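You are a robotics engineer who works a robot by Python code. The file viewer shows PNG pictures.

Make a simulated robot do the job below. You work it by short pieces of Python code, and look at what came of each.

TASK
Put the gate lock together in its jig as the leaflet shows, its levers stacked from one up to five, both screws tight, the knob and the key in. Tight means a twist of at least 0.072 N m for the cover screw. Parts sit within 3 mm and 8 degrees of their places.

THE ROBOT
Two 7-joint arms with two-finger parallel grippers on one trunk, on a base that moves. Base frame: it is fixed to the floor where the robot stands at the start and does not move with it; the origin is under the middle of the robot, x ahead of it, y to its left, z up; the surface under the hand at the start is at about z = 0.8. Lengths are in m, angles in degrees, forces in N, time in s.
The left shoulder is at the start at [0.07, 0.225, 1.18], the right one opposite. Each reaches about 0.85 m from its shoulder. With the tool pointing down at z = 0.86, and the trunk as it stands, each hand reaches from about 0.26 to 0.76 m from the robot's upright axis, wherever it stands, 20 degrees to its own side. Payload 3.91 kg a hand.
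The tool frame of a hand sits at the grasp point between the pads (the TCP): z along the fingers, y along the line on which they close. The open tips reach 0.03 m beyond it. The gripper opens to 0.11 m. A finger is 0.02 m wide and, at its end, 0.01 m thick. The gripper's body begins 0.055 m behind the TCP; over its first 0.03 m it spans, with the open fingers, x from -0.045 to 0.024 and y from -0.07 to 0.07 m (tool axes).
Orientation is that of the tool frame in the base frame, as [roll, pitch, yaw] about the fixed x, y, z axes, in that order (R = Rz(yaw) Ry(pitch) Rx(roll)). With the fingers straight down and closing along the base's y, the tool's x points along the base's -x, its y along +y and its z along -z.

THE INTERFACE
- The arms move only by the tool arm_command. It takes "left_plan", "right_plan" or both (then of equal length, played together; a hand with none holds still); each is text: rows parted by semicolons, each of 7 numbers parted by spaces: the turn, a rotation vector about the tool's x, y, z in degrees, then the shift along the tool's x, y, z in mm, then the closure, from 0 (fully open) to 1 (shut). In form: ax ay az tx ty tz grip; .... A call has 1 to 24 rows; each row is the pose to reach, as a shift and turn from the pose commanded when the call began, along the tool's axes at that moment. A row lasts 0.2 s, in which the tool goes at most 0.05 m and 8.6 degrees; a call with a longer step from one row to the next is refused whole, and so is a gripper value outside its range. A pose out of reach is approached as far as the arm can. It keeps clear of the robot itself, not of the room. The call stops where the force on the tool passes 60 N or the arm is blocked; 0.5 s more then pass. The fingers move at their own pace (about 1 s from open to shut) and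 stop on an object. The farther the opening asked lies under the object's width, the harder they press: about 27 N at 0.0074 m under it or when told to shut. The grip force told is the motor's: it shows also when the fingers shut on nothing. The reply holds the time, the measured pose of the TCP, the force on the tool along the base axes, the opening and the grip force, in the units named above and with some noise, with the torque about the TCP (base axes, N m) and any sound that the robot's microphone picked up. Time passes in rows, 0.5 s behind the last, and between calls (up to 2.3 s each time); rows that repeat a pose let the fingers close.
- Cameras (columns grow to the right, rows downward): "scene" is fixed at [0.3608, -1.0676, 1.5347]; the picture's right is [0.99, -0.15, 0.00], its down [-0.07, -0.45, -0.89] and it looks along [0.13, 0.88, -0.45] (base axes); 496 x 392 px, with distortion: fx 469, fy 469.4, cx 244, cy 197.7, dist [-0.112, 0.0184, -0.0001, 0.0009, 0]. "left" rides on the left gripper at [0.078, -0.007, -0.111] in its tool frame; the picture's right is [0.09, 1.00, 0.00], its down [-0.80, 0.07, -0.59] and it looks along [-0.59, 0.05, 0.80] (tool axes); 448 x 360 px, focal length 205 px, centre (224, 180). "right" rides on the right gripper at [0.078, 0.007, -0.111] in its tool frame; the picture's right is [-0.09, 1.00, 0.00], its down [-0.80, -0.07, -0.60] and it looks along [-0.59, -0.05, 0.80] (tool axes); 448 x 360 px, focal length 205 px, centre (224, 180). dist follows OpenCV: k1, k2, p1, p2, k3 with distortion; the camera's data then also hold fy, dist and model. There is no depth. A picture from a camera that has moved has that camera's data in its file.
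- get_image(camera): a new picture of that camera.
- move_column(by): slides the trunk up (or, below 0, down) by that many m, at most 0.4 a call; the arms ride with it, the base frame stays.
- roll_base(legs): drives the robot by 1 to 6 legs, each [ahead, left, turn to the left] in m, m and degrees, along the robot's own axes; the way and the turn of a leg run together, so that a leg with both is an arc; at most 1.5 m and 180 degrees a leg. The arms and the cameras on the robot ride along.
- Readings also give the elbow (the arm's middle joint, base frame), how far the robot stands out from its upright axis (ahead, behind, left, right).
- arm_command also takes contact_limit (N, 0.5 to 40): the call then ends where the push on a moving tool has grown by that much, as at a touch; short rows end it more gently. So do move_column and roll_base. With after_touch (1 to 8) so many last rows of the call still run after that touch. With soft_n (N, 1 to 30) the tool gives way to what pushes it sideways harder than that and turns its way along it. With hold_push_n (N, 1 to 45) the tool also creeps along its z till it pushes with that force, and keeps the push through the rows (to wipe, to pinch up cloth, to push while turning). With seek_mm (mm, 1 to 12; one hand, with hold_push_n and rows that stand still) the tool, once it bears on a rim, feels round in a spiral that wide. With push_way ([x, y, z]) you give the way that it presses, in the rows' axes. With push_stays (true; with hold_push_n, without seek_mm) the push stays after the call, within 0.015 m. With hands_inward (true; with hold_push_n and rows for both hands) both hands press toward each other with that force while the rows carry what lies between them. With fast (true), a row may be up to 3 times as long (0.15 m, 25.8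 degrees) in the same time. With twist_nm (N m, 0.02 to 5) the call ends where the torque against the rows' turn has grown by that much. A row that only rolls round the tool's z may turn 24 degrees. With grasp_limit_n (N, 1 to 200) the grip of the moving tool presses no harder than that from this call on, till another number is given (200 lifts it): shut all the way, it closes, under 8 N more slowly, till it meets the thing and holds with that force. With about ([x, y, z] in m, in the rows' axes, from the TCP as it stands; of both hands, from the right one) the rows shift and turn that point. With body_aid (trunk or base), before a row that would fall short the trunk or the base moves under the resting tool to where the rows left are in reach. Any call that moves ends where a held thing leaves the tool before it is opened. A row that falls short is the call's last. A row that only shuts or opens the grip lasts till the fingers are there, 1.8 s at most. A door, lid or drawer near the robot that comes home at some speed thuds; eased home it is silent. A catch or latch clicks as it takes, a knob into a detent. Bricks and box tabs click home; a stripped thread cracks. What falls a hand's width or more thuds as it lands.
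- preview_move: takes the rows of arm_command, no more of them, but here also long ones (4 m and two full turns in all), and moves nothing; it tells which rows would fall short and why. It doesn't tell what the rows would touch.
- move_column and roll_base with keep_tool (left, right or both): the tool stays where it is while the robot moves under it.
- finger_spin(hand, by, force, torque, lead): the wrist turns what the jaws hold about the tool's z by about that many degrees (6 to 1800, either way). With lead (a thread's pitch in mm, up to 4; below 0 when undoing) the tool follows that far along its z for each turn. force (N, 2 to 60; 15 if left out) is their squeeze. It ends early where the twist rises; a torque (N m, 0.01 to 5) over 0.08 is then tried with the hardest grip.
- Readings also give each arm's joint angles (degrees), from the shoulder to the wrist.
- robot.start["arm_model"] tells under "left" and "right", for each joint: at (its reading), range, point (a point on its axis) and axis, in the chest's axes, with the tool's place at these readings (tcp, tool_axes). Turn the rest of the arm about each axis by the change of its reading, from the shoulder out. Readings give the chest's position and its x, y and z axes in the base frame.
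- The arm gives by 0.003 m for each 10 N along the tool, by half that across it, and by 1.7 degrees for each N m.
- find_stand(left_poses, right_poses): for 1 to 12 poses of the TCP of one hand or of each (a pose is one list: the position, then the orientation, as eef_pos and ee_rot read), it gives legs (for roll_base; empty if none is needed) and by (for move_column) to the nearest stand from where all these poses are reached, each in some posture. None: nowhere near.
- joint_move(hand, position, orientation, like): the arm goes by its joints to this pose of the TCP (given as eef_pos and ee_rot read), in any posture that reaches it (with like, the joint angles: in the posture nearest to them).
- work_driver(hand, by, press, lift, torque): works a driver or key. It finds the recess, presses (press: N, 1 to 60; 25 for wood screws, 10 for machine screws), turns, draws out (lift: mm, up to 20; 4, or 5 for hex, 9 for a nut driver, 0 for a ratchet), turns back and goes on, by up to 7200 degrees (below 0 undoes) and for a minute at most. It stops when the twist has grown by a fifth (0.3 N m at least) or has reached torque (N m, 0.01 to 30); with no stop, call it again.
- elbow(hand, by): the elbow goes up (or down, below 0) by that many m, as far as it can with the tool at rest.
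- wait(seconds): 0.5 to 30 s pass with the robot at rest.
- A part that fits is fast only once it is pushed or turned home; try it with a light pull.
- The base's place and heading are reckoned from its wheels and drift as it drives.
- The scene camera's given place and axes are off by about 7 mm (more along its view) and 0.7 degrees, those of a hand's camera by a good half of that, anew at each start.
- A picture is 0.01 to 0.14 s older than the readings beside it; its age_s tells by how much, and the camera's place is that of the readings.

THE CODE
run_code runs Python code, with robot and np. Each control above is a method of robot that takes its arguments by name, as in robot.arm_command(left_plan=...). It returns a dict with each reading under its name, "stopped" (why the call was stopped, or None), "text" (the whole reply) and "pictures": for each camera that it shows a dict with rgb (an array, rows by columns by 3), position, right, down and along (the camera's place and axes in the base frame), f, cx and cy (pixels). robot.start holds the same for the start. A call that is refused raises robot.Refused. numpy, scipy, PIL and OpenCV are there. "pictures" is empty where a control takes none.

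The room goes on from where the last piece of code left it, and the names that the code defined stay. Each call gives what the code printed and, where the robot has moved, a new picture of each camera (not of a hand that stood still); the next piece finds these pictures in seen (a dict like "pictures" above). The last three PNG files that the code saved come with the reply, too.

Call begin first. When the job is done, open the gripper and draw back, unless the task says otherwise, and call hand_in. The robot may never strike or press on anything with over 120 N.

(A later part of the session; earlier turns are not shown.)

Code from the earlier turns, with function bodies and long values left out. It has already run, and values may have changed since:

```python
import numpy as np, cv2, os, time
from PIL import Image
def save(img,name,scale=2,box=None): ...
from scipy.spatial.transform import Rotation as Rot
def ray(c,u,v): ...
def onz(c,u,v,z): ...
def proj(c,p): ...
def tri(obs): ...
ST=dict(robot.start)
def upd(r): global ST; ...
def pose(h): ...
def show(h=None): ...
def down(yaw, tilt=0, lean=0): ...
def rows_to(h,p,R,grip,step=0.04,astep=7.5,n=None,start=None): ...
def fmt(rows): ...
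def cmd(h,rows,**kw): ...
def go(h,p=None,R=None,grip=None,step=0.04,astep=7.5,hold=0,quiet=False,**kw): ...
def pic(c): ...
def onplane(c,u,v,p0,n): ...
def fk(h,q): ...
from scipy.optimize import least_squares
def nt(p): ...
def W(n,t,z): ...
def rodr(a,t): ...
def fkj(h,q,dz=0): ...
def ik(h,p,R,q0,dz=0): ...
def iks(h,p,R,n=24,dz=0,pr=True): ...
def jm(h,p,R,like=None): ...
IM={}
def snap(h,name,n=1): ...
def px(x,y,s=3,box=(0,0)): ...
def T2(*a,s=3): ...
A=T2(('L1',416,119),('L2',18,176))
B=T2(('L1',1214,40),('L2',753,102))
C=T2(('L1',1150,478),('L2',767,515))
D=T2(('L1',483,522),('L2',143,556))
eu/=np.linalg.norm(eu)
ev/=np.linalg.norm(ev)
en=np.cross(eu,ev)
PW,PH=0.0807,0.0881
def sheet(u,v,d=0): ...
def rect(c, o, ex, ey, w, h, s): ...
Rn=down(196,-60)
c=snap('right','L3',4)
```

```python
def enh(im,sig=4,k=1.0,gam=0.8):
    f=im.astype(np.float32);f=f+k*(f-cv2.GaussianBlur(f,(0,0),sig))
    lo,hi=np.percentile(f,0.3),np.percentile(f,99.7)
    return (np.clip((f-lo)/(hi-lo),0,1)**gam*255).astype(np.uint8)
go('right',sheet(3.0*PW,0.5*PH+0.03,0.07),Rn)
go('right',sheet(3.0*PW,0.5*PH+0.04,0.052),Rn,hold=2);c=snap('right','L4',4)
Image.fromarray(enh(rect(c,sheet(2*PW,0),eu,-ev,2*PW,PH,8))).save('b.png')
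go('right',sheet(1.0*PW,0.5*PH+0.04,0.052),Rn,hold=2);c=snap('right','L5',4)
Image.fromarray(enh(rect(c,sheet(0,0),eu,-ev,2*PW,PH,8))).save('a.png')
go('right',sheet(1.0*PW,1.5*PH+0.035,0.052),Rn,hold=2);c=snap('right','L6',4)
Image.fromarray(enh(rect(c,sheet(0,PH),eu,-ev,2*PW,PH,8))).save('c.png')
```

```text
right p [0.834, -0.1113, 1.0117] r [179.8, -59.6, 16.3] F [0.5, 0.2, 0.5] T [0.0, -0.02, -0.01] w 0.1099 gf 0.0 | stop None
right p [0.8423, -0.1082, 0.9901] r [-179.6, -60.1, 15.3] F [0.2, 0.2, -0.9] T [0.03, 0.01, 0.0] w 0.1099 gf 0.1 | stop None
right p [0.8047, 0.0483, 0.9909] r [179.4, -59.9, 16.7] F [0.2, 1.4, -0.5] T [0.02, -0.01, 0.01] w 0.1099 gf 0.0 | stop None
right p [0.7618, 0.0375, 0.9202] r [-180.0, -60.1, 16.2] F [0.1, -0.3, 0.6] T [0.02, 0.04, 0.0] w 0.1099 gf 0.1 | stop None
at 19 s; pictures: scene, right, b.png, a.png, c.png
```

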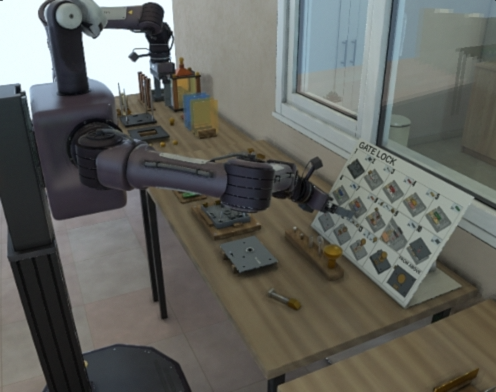

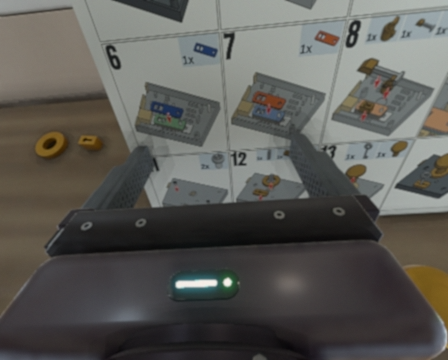

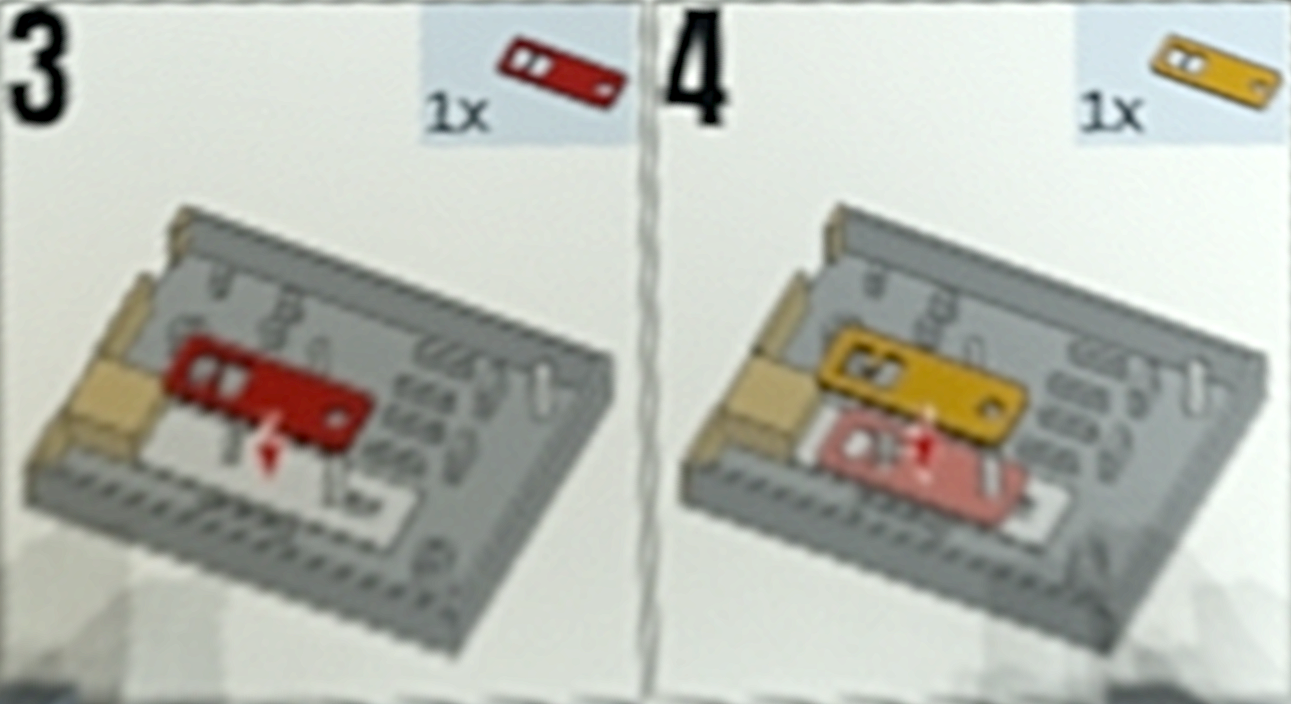

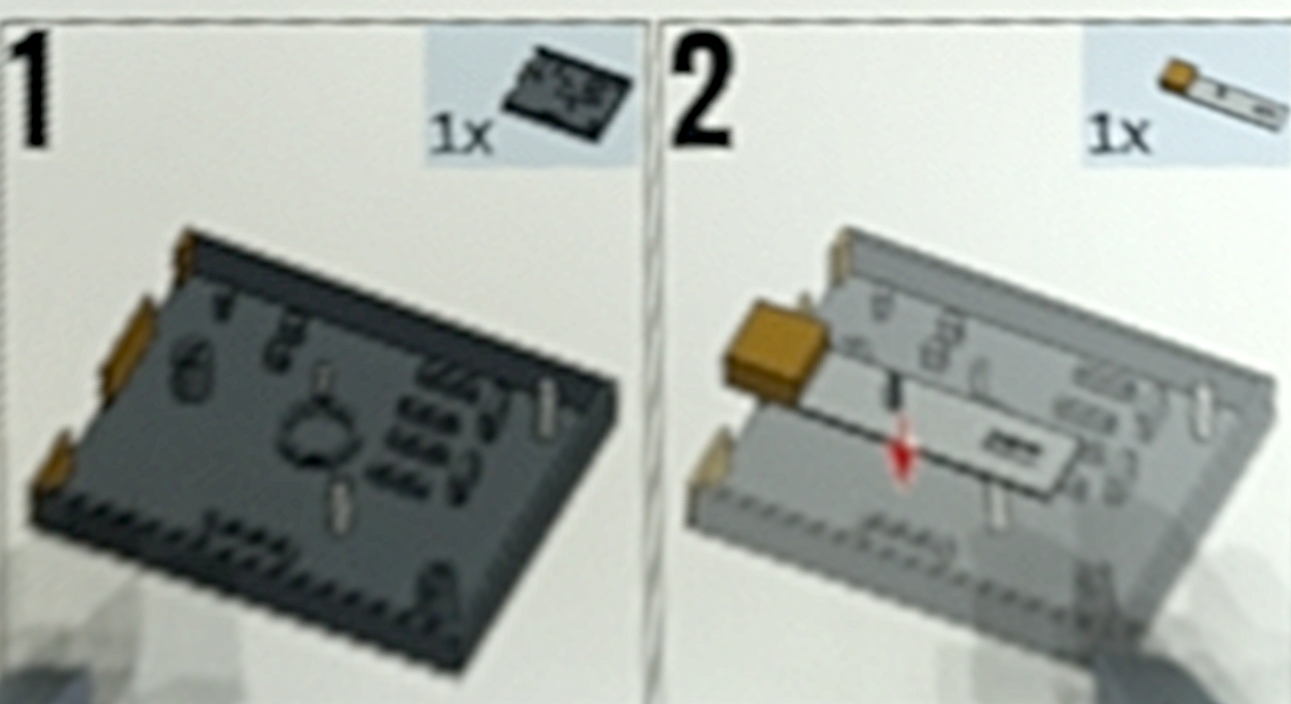

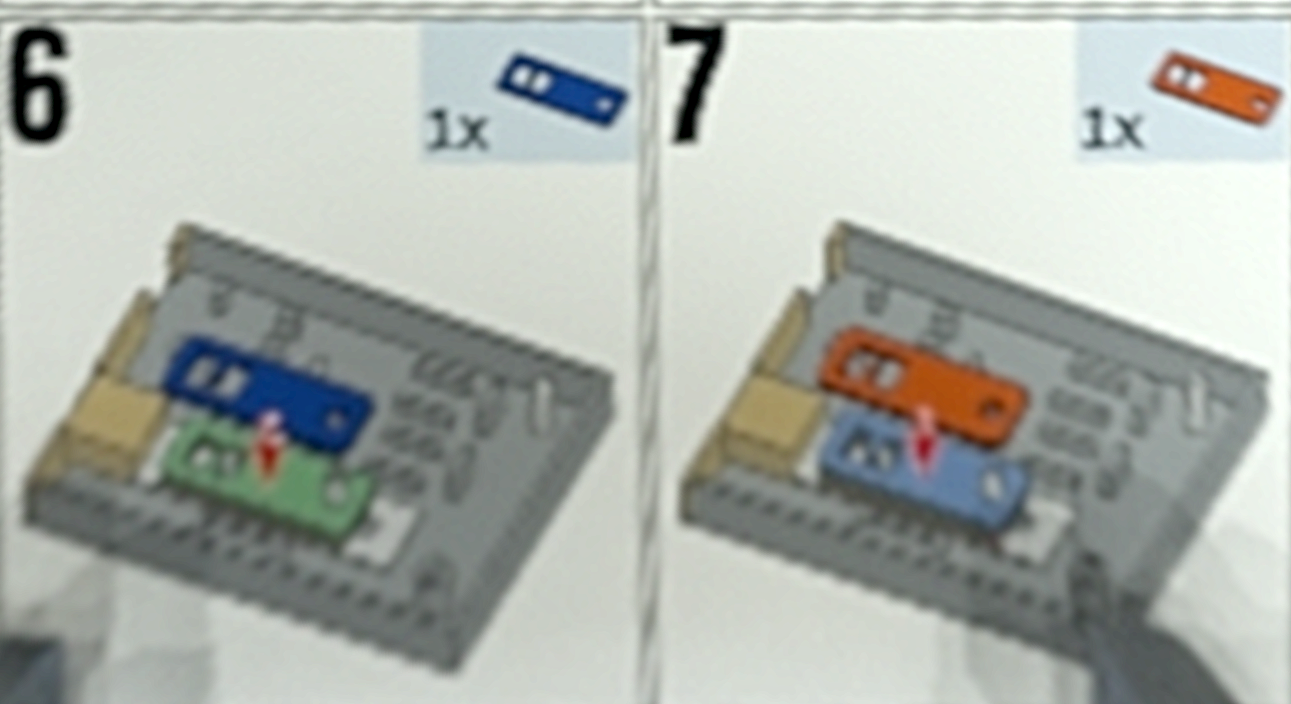

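```python
def err(h,p,R):
    p0,R0=pose(h);print('err mm',(nt(p0-p)*1000).round(1),'deg',(R0*R.inv()).as_rotvec(degrees=True).round(2))
err('right',sheet(1.0*PW,1.5*PH+0.035,0.052),Rn)
upd(robot.wait(seconds=1));err('right',sheet(1.0*PW,1.5*PH+0.035,0.052),Rn)
go('right',sheet(1.0*PW,1.0*PH,0.10),Rn)
Rs=Rn*Rot.from_euler('z',90,degrees=True)
go('right',sheet(0.5*PW,1.0*PH,0.10),Rs);print(ST['right_joint angles'])
go('right',sheet(0.5*PW,0.14,0.07),Rs,hold=2);c=snap('right','L7',4)
Image.fromarray(enh(rect(c,sheet(0,2*PH),eu,-ev,2*PW,PH,8))).save('a.png')
```

```text
err mm [-0.4  0.8  0.4] deg [ 0.03 -0.1   0.2 ]
err mm [-0.3  0.7  0.3] deg [ 0.03 -0.1   0.2 ]
right p [0.7625, 0.0323, 1.0132] r [-179.9, -60.2, 15.6] F [0.5, -0.5, 0.2] T [0.0, 0.02, -0.03] w 0.1099 gf 0.1 | stop None
right p [0.7501, 0.0774, 1.0111] r [-120.1, 0.0, -74.3] F [-0.4, 0.5, 0.5] T [-0.02, 0.02, -0.01] w 0.1099 gf 0.1 | stop None
[71.0, 40.0, -70.3, 97.6, -42.5, -54.6, 20.5]
right p [0.7489, 0.0755, 0.9535] r [-120.2, 0.1, -73.8] F [-0.6, -0.2, -0.1] T [-0.05, 0.01, 0.0] w 0.1099 gf 0.1 | stop None
at 24 s; pictures: scene, right, a.png
```

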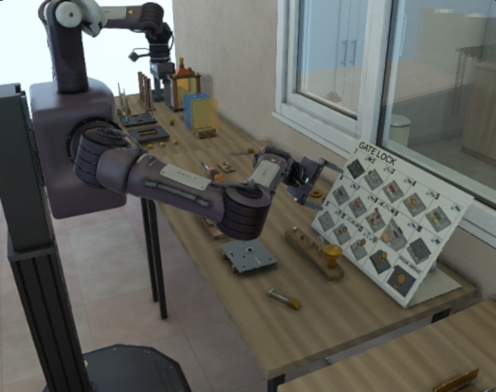

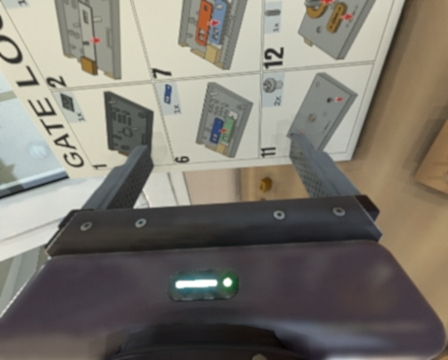

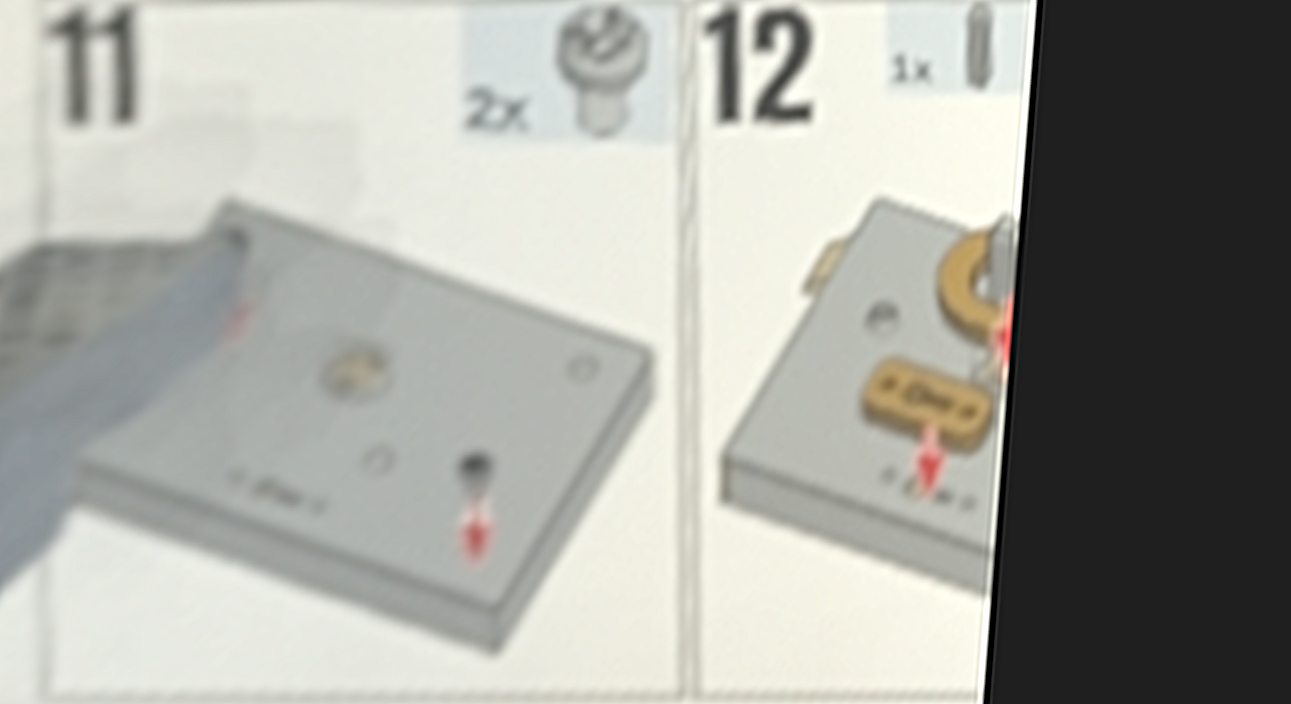

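```python
ims=[]
for i in [1,2,3,4]:
    go('right',sheet(i*PW+0.005,0.14,0.065),Rs,hold=2,quiet=True);c=snap('right','L8_%d'%i,4)
    ims.append(enh(rect(c,sheet(i*PW-0.004,2*PH),eu,-ev,PW+0.004,PH,8)))
Image.fromarray(np.hstack(ims[:2])).save('a.png');Image.fromarray(np.hstack(ims[2:])).save('b.png')
Image.fromarray(enh(rect(IM['L8_4'],sheet(4*PW-0.004,PH),eu,-ev,PW+0.004,PH,8))).save('c.png');show('right')
```

```text
right p [0.8291, -0.2077, 0.9512] r [-120.3, 0.0, -74.2] F [1.0, 0.1, -0.3] T [0.0, -0.01, -0.02] w 0.1099 gf 0.1 | stop None
at 29 s; pictures: scene, right, a.png, b.png, c.png
```

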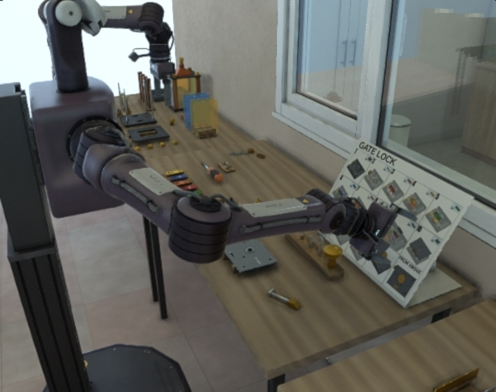

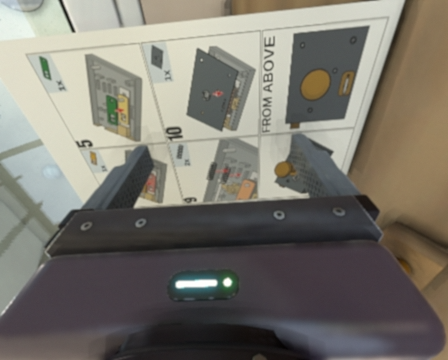

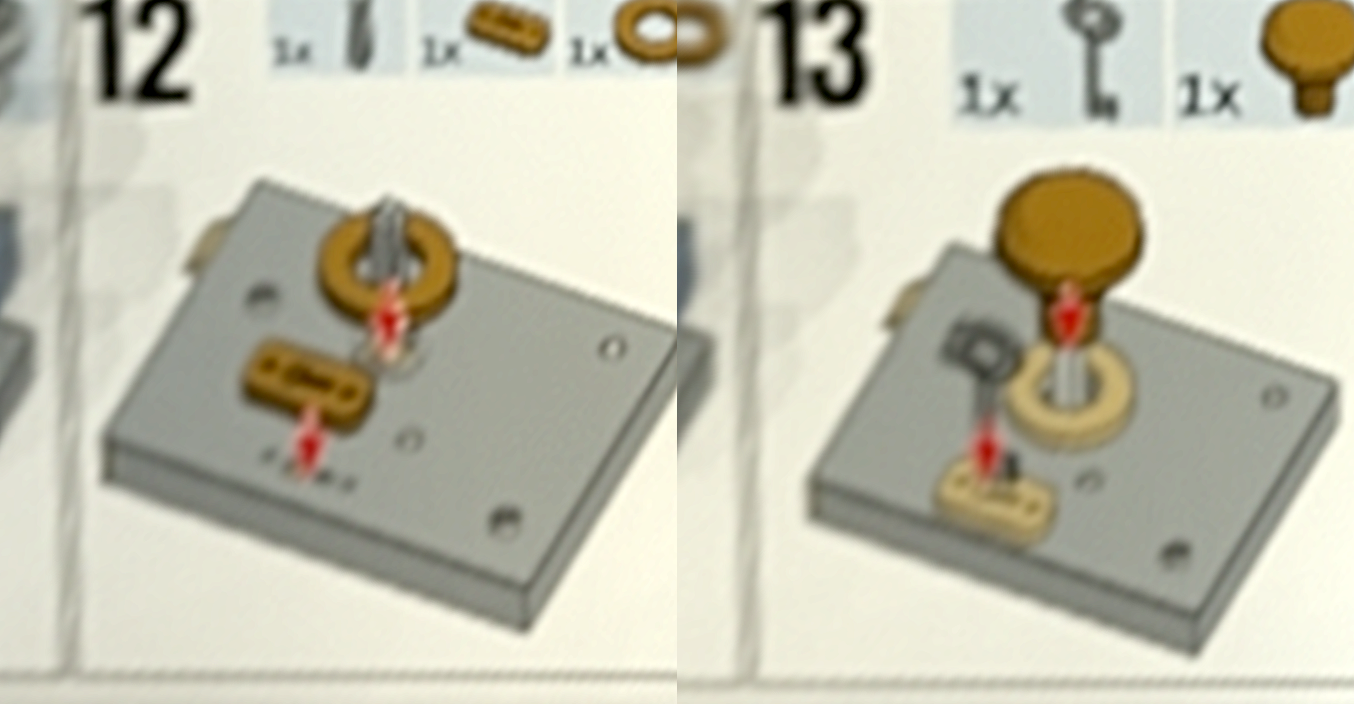

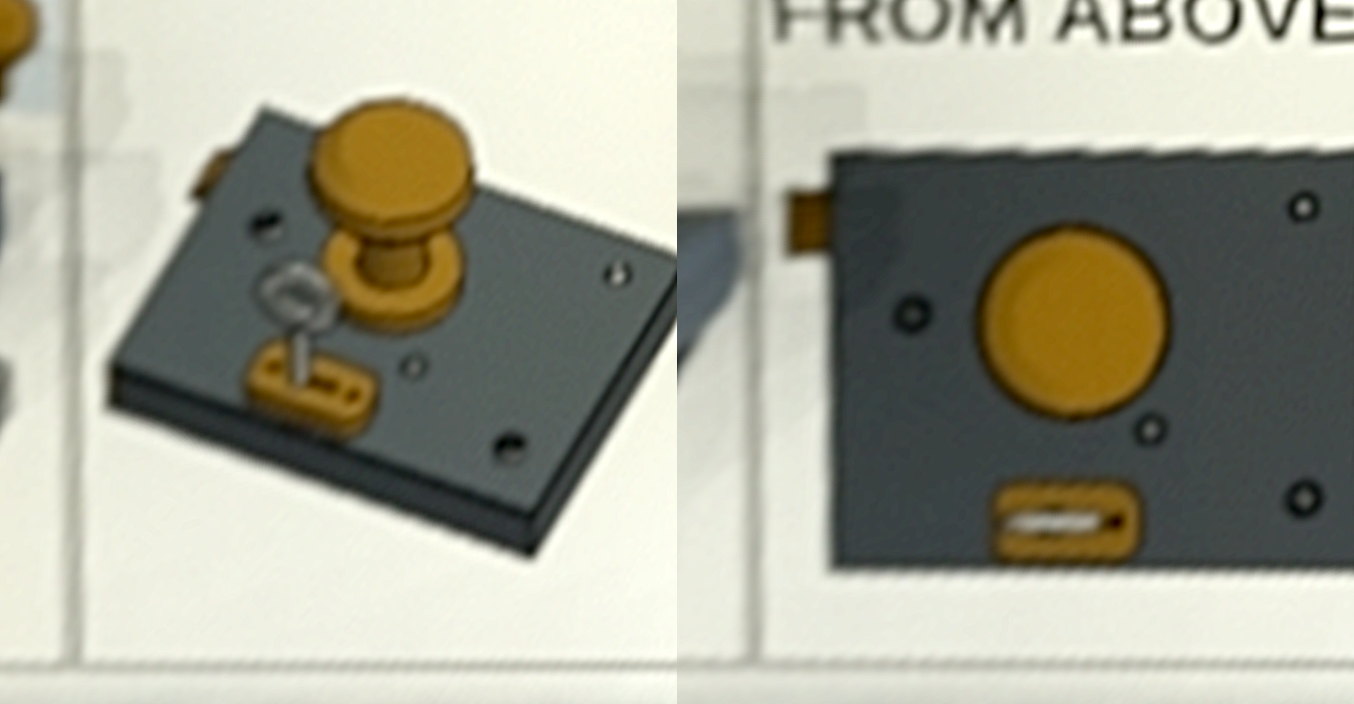

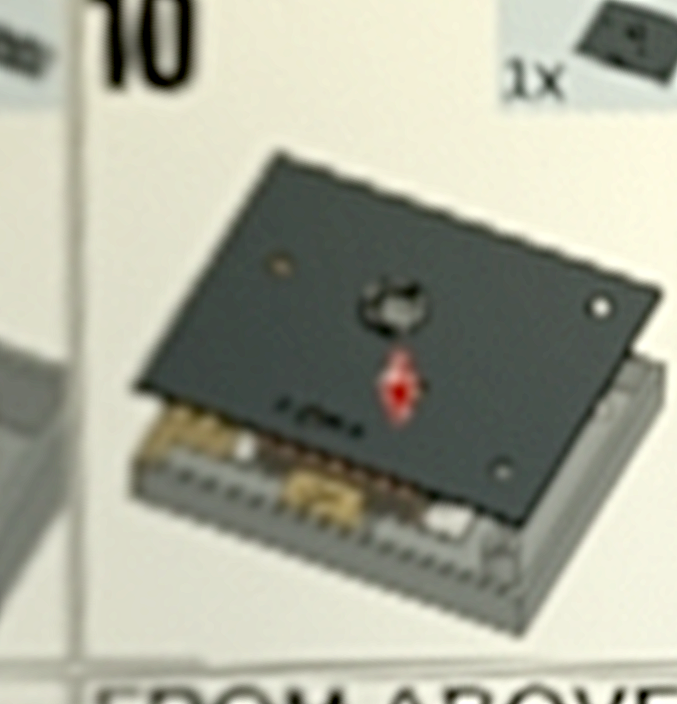

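```python
go('right',W(0.68,-0.33,1.02),Rs,quiet=True)
go('right',W(0.64,-0.28,1.0),down(196,-20),quiet=True)
go('right',W(0.62,-0.24,0.94),down(196,-10),hold=2);c=snap('right','rack0',3);print(ST['right_joint angles'])
save(c['rgb'],'a.png',3,(0,0,448,220))
go('right',W(0.47,-0.22,0.90),down(196,0),hold=2);c=snap('right','cover0',3);print(ST['right_joint angles'])
save(c['rgb'],'b.png',3,(0,0,448,220))
```

```text
right p [0.6636, -0.0598, 0.9395] r [-179.9, -10.1, 15.7] F [0.2, 1.4, -0.2] T [-0.01, 0.01, -0.02] w 0.1099 gf 0.0 | stop None
[105.6, 44.6, -108.1, 92.4, -75.4, 3.3, -42.5]
right p [0.5111, -0.0834, 0.898] r [179.9, 0.0, 16.0] F [0.4, -0.4, -0.1] T [-0.02, 0.01, -0.02] w 0.1099 gf 0.2 | stop None
[108.8, 53.3, -116.1, 120.3, -75.1, 4.1, -25.5]
at 35 s; pictures: scene, right, a.png, b.png
```

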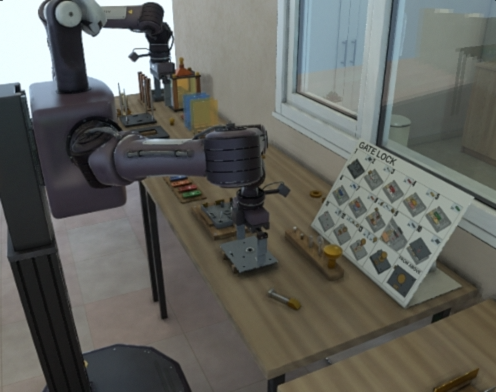

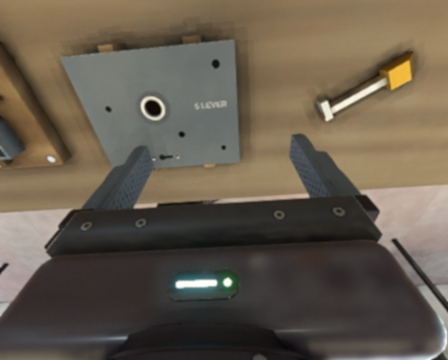

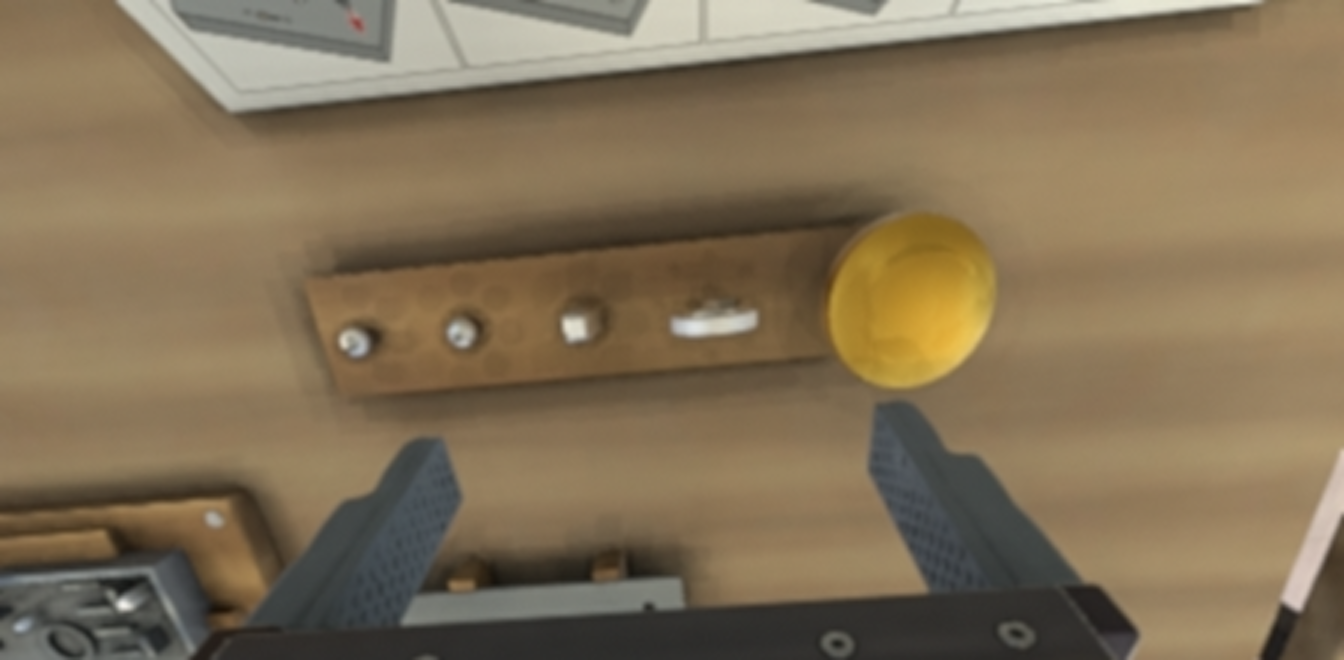

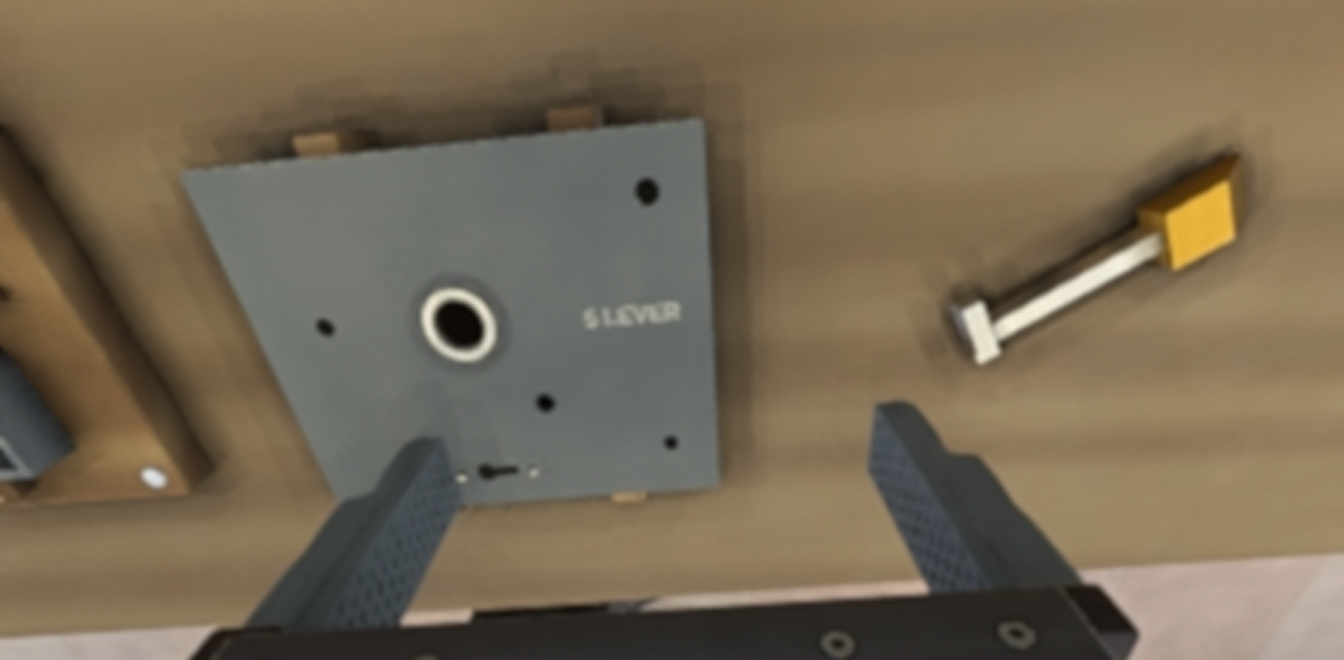

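```python
go('right',W(0.50,-0.1,0.93),down(196,0),quiet=True)
go('right',W(0.50,0.035,0.895),down(196,0),hold=2);c=snap('right','jig0',4);print(ST['right_joint angles'])
save(enh(c['rgb'][0:200,100:350],1.2,0.8),'a.png',5)
```

```text
right p [0.4652, 0.1724, 0.8937] r [179.9, 0.0, 16.0] F [0.0, 0.9, -0.3] T [-0.01, -0.02, 0.01] w 0.1099 gf 0.0 | stop None
[105.3, 3.7, -111.4, 93.7, -68.8, 14.0, -0.7]
at 39 s; pictures: scene, right, a.png
```

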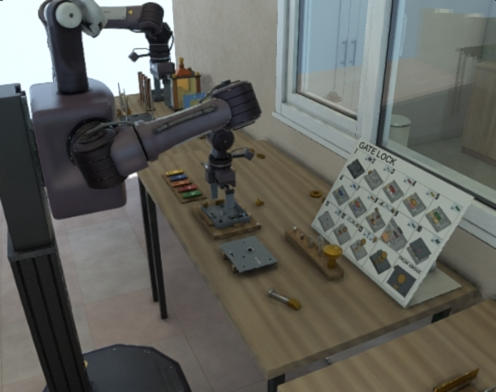

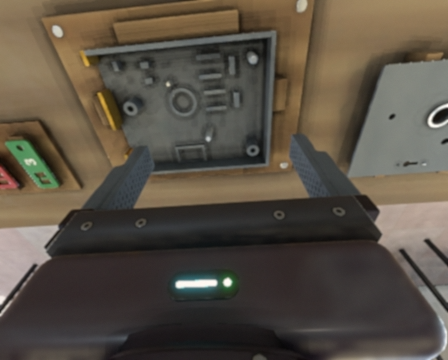

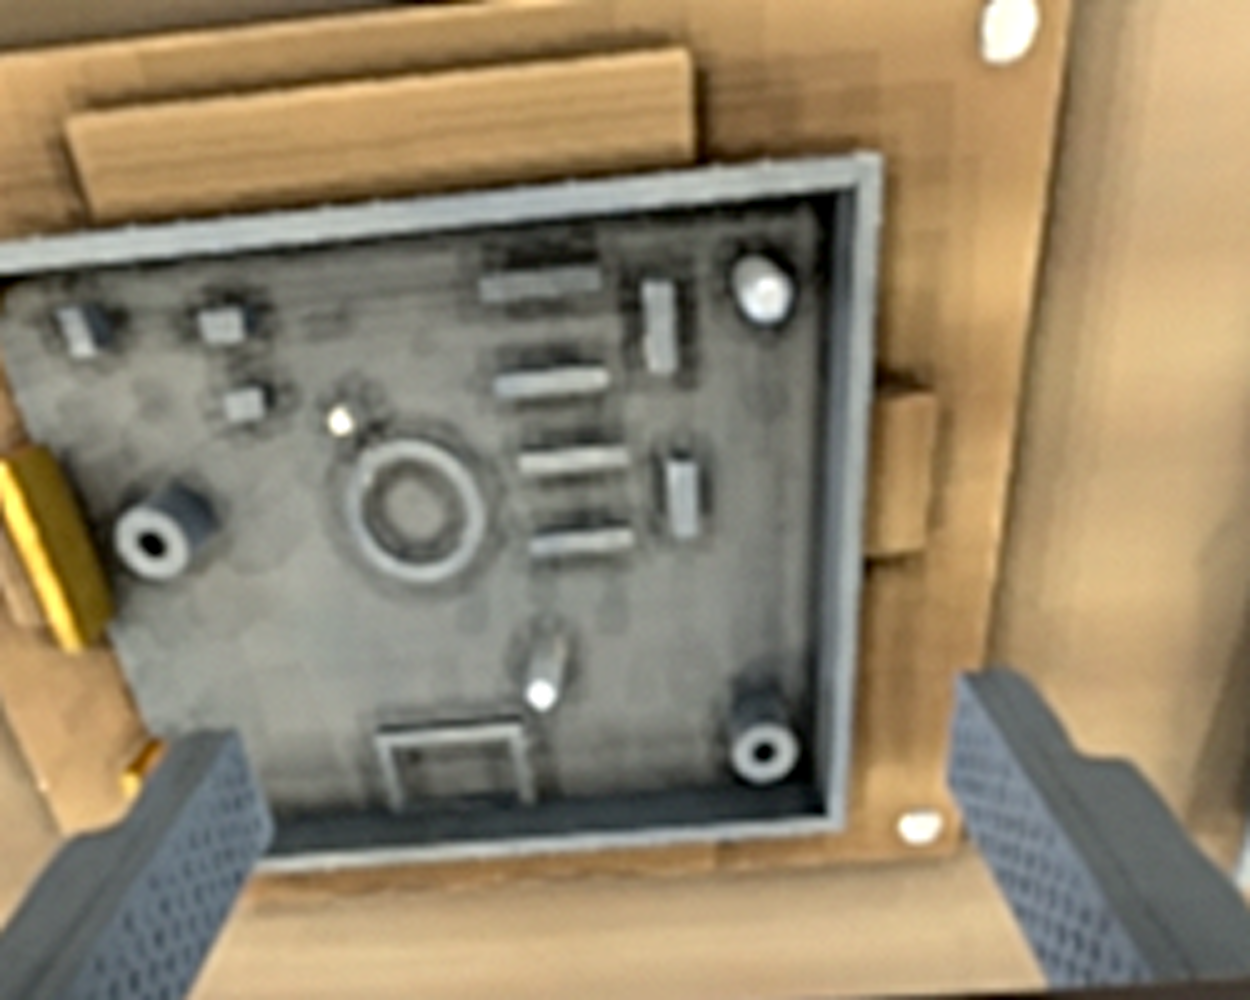

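```python
JC=W(0.53,0.05,0.82)
def lookpose(h,tgt,R,dist,ang=14):
    # tool position such that tgt lies 'ang' deg off tool z (toward the fingers) at dist from the camera
    cam=np.array([0.078,0.007 if h=='right' else -0.007,-0.111])
    d=np.array([-np.sin(np.radians(ang)),0,np.cos(np.radians(ang))])
    return tgt-R.apply(cam+d*dist)
views=[(196,0,0,0.21),(196,-20,0,0.22),(196,15,0,0.25),(226,0,0,0.21),(256,-14,0,0.21),(286,0,0,0.21),(286,-20,0,0.24),(226,-10,15,0.25),(196,-14,-18,0.24),(166,-14,0,0.21),(136,0,0,0.22),(106,-14,0,0.21),(106,8,0,0.24),(76,-10,0,0.21),(150,-10,15,0.30),(196,-14,0,0.20)]
for i,(y,t,l,d) in enumerate(views):
    R=down(y,t,l);p=lookpose('right',JC,R,d)
    q,e_,m=ik('right',p,R,ST['right_joint angles'])
    tip=min((p+R.apply([sx*0.01,sy*0.065,0.03]))[2] for sx in(-1,1) for sy in(-1,1))
    print(i,nt(p),round(tip,3),round(e_),round(m))
```

```text
0 [0.5028 0.057  0.9128] 0.883 0 19
1 [0.4717 0.057  0.9078] 0.876 0 18
2 [0.5471 0.057  0.9516] 0.92 0 12
3 [0.5029 0.0425 0.9128] 0.883 0 19
4 [0.4995 0.0112 0.9034] 0.872 0 22
5 [0.523  0.0228 0.9128] 0.883 0 18
6 [ 0.523  -0.0104  0.9277] 0.896 0 24
7 [0.4758 0.0658 0.9403] 0.893 0 12
8 [0.4821 0.019  0.9297] 0.88 0 23
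9 [0.4912 0.0805 0.9034] 0.872 0 11
10 [0.5237 0.075  0.9225] 0.892 0 18
11 [0.537  0.0988 0.9034] 0.872 20 0
12 [0.537  0.0528 0.9435] 0.912 0 20
13 [0.5575 0.0836 0.9066] 0.875 0 1
14 [0.5439 0.1124 0.9886] 0.942 100 0
15 [0.4812 0.057  0.8934] 0.862 0 18
at 39 s; pictures: none, as the robot has not moved
```

```python
views=[(196,-20,0,0.22),(196,15,0,0.25),(226,0,0,0.21),(256,-14,0,0.21),(286,0,0,0.21),(286,-20,0,0.24),(226,-10,15,0.25),(196,-14,-18,0.24),(166,-14,0,0.21),(136,0,0,0.22),(106,8,0,0.24),(76,10,0,0.215),(196,-14,0,0.20)]
CAL=['jig0']
for i,(y,t,l,d) in enumerate(views):
    R=down(y,t,l);p=lookpose('right',JC,R,d)
    r=go('right',p,R,hold=3,quiet=True);err('right',p,R)
    snap('right','cr%d'%i,3);CAL.append('cr%d'%i)
def sheet_of(names,name,cols=4,box=(0,0,448,215)):
    ims=[IM[n]['rgb'][box[1]:box[3],box[0]:box[2]] for n in names]
    while len(ims)%cols: ims.append(np.zeros_like(ims[0]))
    Image.fromarray(np.vstack([np.hstack(ims[i:i+cols]) for i in range(0,len(ims),cols)])).save(name)
sheet_of(CAL,'a.png',3)
```

```text
err mm [ 2.  -1.8  1.4] deg [0.37 0.42 0.07]
err mm [ 1.9 -0.1 -1. ] deg [-0.25 -0.18  0.28]
err mm [ 0.2  1.3 -1. ] deg [ 0.07 -0.07 -0.4 ]
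err mm [-0.8 -0.4  3.9] deg [ 0.12 -0.33  0.33]
err mm [ 2.  -0.5 -3.8] deg [-0.07  0.6   0.  ]
err mm [-1.5  1.3  0.7] deg [-0.25 -0.56  0.13]
err mm [ 0.3 -1.2  2.2] deg [-0.01  0.28 -0.47]
err mm [-1.8  0.8 -2. ] deg [0.13 0.25 0.05]
err mm [ 0.6 -1.8 -0.5] deg [-0.1  -0.39  0.2 ]
err mm [1.  0.7 3.4] deg [-0.    0.28 -0.2 ]
err mm [-0.4  1.4 -2.2] deg [ 0.27 -0.23  0.26]
err mm [-0.6 -1.2  0.1] deg [-0.07  0.12 -0.08]
err mm [ 1.2  1.1 -3. ] deg [ 0.05 -0.19 -0.2 ]
at 64 s; pictures: scene, right, a.png
```

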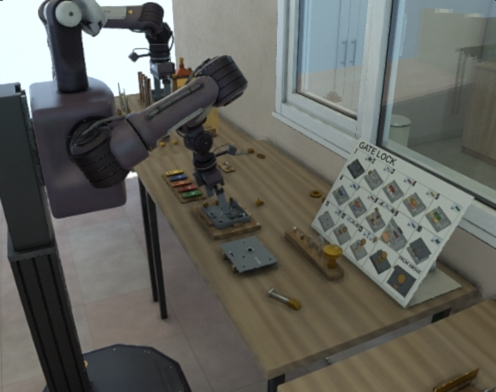

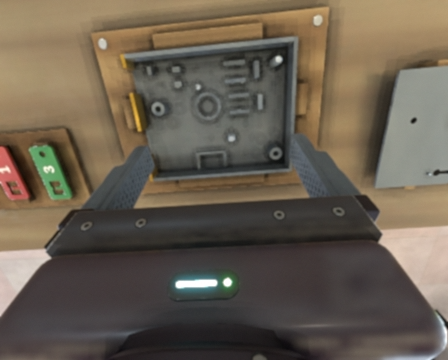

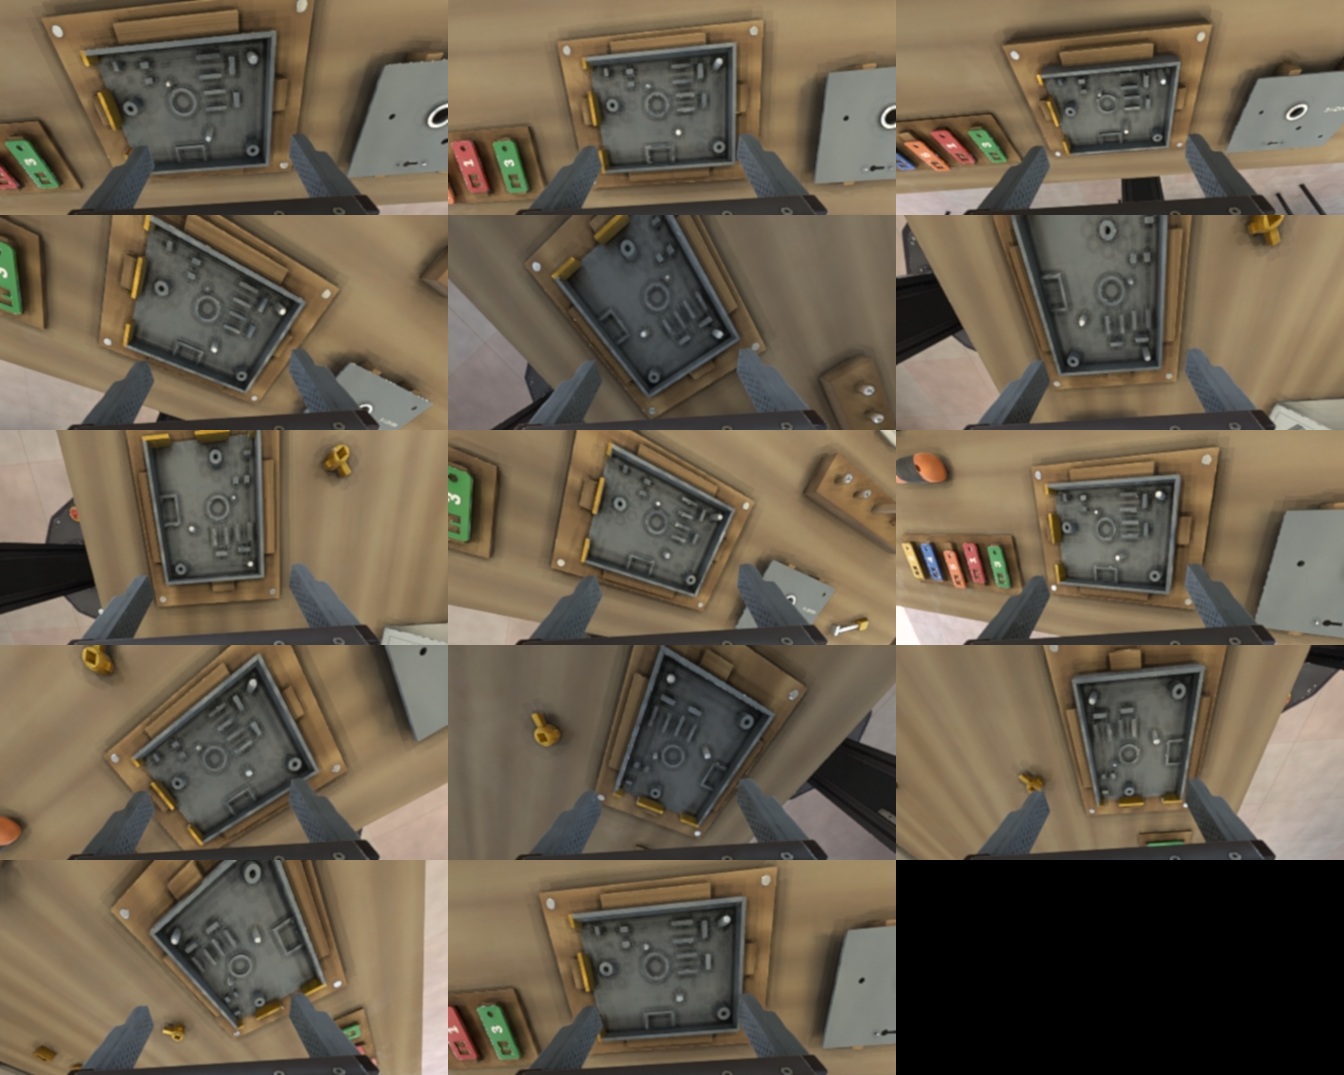

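```python
from scipy import ndimage as ndi
CORR={'right':np.zeros(6),'left':np.zeros(6)}
def cc(c,x=None):
    # camera with the mount correction applied
    if c['h']=='scene': return c
    x=CORR[c['h']] if x is None else x
    M=np.array([c['right'],c['down'],c['along']]).T
    u,_,vt=np.linalg.svd(M);M=u@vt
    M2=M@Rot.from_rotvec(x[3:6]).as_matrix()
    d=dict(c);d['position']=c['position']+M@x[:3];d['right'],d['down'],d['along']=M2.T
    return d
def blob(c,uv,kind,rad=5,sig=1.5):
    im=c['rgb'].astype(np.float32)
    g=im[...,2] if kind>0 else im.mean(2)
    r=kind*(ndi.gaussian_filter(g,sig)-ndi.gaussian_filter(g,sig*2))
    u,v=int(round(uv[0])),int(round(uv[1]))
    if u-rad<3 or v-rad<3 or u+rad>444 or v+rad>200: return None
    w=r[v-rad:v+rad+1,u-rad:u+rad+1];j,i=np.unravel_index(w.argmax(),w.shape)
    if j in(0,2*rad) or i in(0,2*rad): return None
    j+=v-rad;i+=u-rad
    du=(r[j,i-1]-r[j,i+1])/(2*(r[j,i-1]-2*r[j,i]+r[j,i+1]));dv=(r[j-1,i]-r[j+1,i])/(2*(r[j-1,i]-2*r[j,i]+r[j+1,i]))
    return np.array([i+du,j+dv]),r[j,i]
init={'sFL':[('jig0',58,31),('cr0',118,50),('cr12',102,43)],'sFR':[('jig0',301,5),('cr0',306,31),('cr12',317,20),('cr5',273,162)],
      'sNR':[('jig0',284,165),('cr1',295,147),('cr4',161,168),('cr9',344,49)],'sNL':[('cr1',161,154),('cr2',107,126),('cr3',88,51),('cr9',249,188)],
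      'bL':[('jig0',130,108),('cr0',164,105),('cr3',180,33),('cr8',181,139)],'bR':[('jig0',252,150),('cr0',272,147),('cr4',177,146),('cr10',283,45)]}
PT={}
for k,o in init.items():
    PT[k],e_=tri([(IM[n],u,v) for n,u,v in o]);print(k,nt(PT[k]),e_)
KIND={k:(1 if k[0]=='s' else -1) for k in PT}
def infinger(u,v):
    return v>198 or (v>130 and ((60<u<160 and v>140) or (285<u<370)))
def detect(names,rad):
    obs=[]
    for n in names:
        c=cc(IM[n])
        for k,p in PT.items():
            uv=proj(c,p);d=np.linalg.norm(p-c['position'])
            b=blob(c,uv,KIND[k],rad,sig=(2.2 if KIND[k]>0 else 1.0)*0.2/d)
            if b is not None and b[1]>(8 if KIND[k]>0 else 4): obs.append((n,k,b[0]))
    return obs
def ba(obs,hands,fixpts=False):
    keys=list(PT)
    def un(x):
        co={h:x[6*i:6*i+6] for i,h in enumerate(hands)};pts={k:(PT[k] if fixpts else x[6*len(hands)+3*i:][:3]) for i,k in enumerate(keys)}
        return co,pts
    def f(x):
        co,pts=un(x);cams={n:cc(IM[n],co.get(IM[n]['h'])) for n in set(o[0] for o in obs)}
        return np.concatenate([proj(cams[n],pts[k])-uv for n,k,uv in obs])
    x0=np.concatenate([CORR[h] for h in hands]+([] if fixpts else [PT[k] for k in keys]))
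    s=least_squares(f,x0,loss='soft_l1',f_scale=0.4,x_scale=0.001)
    co,pts=un(s.x);CORR.update(co);PT.update(pts)
    r=s.fun.reshape(-1,2);print('n',len(obs),'median',np.median(np.linalg.norm(r,axis=1)).round(2),{h:(CORR[h][:3]*1000,np.degrees(CORR[h][3:])) for h in hands})
    return r
for rad in [8,6,4,3]:
    obs=detect(CAL,rad);r=ba(obs,['right'])
for n in CAL: print(n,[(o[1],list(np.round(x,1))) for o,x in zip(obs,r) if o[0]==n])
for k in PT: print(k,nt(PT[k]))
```

```text
sFL [0.5818 0.1563 0.8147] [array([-1.1, -0.8]), array([ 0.2, -0.6]), array([0.7, 1.5])]
sFR [ 0.581  -0.0276  0.8074] [array([ 1.7, -0.2]), array([0.1, 1.7]), array([1. , 3.8]), array([ 3.2, -2.2])]
sNR [ 0.4473 -0.027   0.8201] [array([4.2, 1.6]), array([-8.1, -2. ]), array([4.9, 3.1]), array([6.4, 0.3])]
sNL [0.4426 0.1582 0.8111] [array([ 0.8, -0.7]), array([-0.2, -0.9]), array([ 2.3, -2.5]), array([2.7, 2.1])]
bL [0.5237 0.113  0.8314] [array([2.4, 2. ]), array([1.7, 1.9]), array([ 2.7, -3. ]), array([-2.2,  1. ])]
bR [0.4755 0.0105 0.8297] [array([2.3, 0.3]), array([0.2, 1. ]), array([ 4.1, -1.6]), array([3.3, 2.1])]
n 65 median 0.77 {'right': (array([2.0484, 1.9906, 0.8412]), array([ 0.3421,  0.9759, -0.8976]))}
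n 65 median 0.77 {'right': (array([2.0629, 2.0017, 0.7795]), array([ 0.3391,  0.9705, -0.8978]))}
n 66 median 0.76 {'right': (array([2.1274, 1.9395, 0.8707]), array([ 0.3363,  0.9359, -0.8536]))}
n 64 median 0.74 {'right': (array([2.5044, 1.3598, 0.6293]), array([ 0.1634,  0.7698, -0.7207]))}
jig0 [('sFL', [np.float64(0.9), np.float64(1.4)]), ('sNR', [np.float64(0.4), np.float64(0.8)]), ('bL', [np.float64(0.1), np.float64(0.6)]), ('bR', [np.float64(-0.3), np.float64(0.7)])]
cr0 [('sFL', [np.float64(-0.9), np.float64(-0.6)]), ('sFR', [np.float64(-0.3), np.float64(0.0)]), ('sNL', [np.float64(-2.7), np.float64(-0.7)]), ('bL', [np.float64(-0.2), np.float64(0.3)]), ('bR', [np.float64(-0.3), np.float64(0.3)])]
cr1 [('sFL', [np.float64(0.1), np.float64(-0.7)]), ('sFR', [np.float64(-0.5), np.float64(-0.0)]), ('sNR', [np.float64(-0.1), np.float64(0.0)]), ('sNL', [np.float64(0.1), np.float64(0.2)]), ('bL', [np.float64(0.1), np.float64(-0.1)]), ('bR', [np.float64(-0.2), np.float64(0.0)])]
cr2 [('sFR', [np.float64(-1.6), np.float64(0.7)]), ('sNR', [np.float64(-1.3), np.float64(0.1)]), ('sNL', [np.float64(-0.4), np.float64(-0.0)]), ('bL', [np.float64(-0.4), np.float64(0.4)]), ('bR', [np.float64(-1.1), np.float64(0.0)])]
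cr3 [('sFR', [np.float64(0.5), np.float64(-0.6)]), ('sNR', [np.float64(0.5), np.float64(-0.9)]), ('sNL', [np.float64(1.1), np.float64(-0.2)]), ('bL', [np.float64(0.5), np.float64(-1.2)]), ('bR', [np.float64(0.6), np.float64(-1.2)])]
cr4 [('sFR', [np.float64(1.0), np.float64(0.8)]), ('sNR', [np.float64(0.1), np.float64(0.3)]), ('bL', [np.float64(0.0), np.float64(-0.1)]), ('bR', [np.float64(0.4), np.float64(0.6)])]
cr5 [('sFR', [np.float64(0.3), np.float64(-0.1)]), ('sNR', [np.float64(-0.2), np.float64(0.1)]), ('bL', [np.float64(0.5), np.float64(-0.5)]), ('bR', [np.float64(0.3), np.float64(-0.4)])]
cr6 [('sFR', [np.float64(0.2), np.float64(-0.7)]), ('sNR', [np.float64(-0.3), np.float64(-0.7)]), ('sNL', [np.float64(0.5), np.float64(-0.9)]), ('bL', [np.float64(0.7), np.float64(-1.0)]), ('bR', [np.float64(0.3), np.float64(-0.9)])]
cr7 [('sFL', [np.float64(0.1), np.float64(1.1)]), ('sFR', [np.float64(-0.0), np.float64(2.0)]), ('sNR', [np.float64(0.4), np.float64(1.7)]), ('sNL', [np.float64(-0.1), np.float64(1.6)]), ('bL', [np.float64(0.3), np.float64(1.5)]), ('bR', [np.float64(0.5), np.float64(1.4)])]
cr8 [('sFL', [np.float64(-0.6), np.float64(-0.2)]), ('sNR', [np.float64(-1.9), np.float64(-0.3)]), ('bL', [np.float64(-0.5), np.float64(-0.5)]), ('bR', [np.float64(-1.5), np.float64(-0.4)])]
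cr9 [('sFL', [np.float64(0.0), np.float64(-0.1)]), ('sNL', [np.float64(0.5), np.float64(0.4)]), ('bL', [np.float64(0.7), np.float64(0.1)]), ('bR', [np.float64(0.7), np.float64(0.2)])]
cr10 [('sFL', [np.float64(-0.7), np.float64(0.0)]), ('sNL', [np.float64(0.6), np.float64(-0.4)]), ('bL', [np.float64(-0.3), np.float64(-0.1)]), ('bR', [np.float64(-0.4), np.float64(-0.1)])]
cr11 [('sFL', [np.float64(-1.3), np.float64(0.4)]), ('sFR', [np.float64(-0.9), np.float64(-1.8)]), ('sNL', [np.float64(0.2), np.float64(-0.5)]), ('bL', [np.float64(-0.4), np.float64(-0.7)]), ('bR', [np.float64(-0.1), np.float64(-0.4)])]
cr12 [('sFL', [np.float64(-0.2), np.float64(1.3)]), ('bL', [np.float64(0.5), np.float64(2.1)]), ('bR', [np.float64(0.2), np.float64(1.8)])]
sFL [0.578  0.1523 0.8166]
sFR [ 0.5801 -0.027   0.8163]
sNR [ 0.4449 -0.0289  0.815 ]
sNL [0.4436 0.1509 0.8162]
bL [0.5229 0.1093 0.8347]
bR [0.4768 0.0084 0.8343]
at 64 s; pictures: none, as the robot has not moved
```

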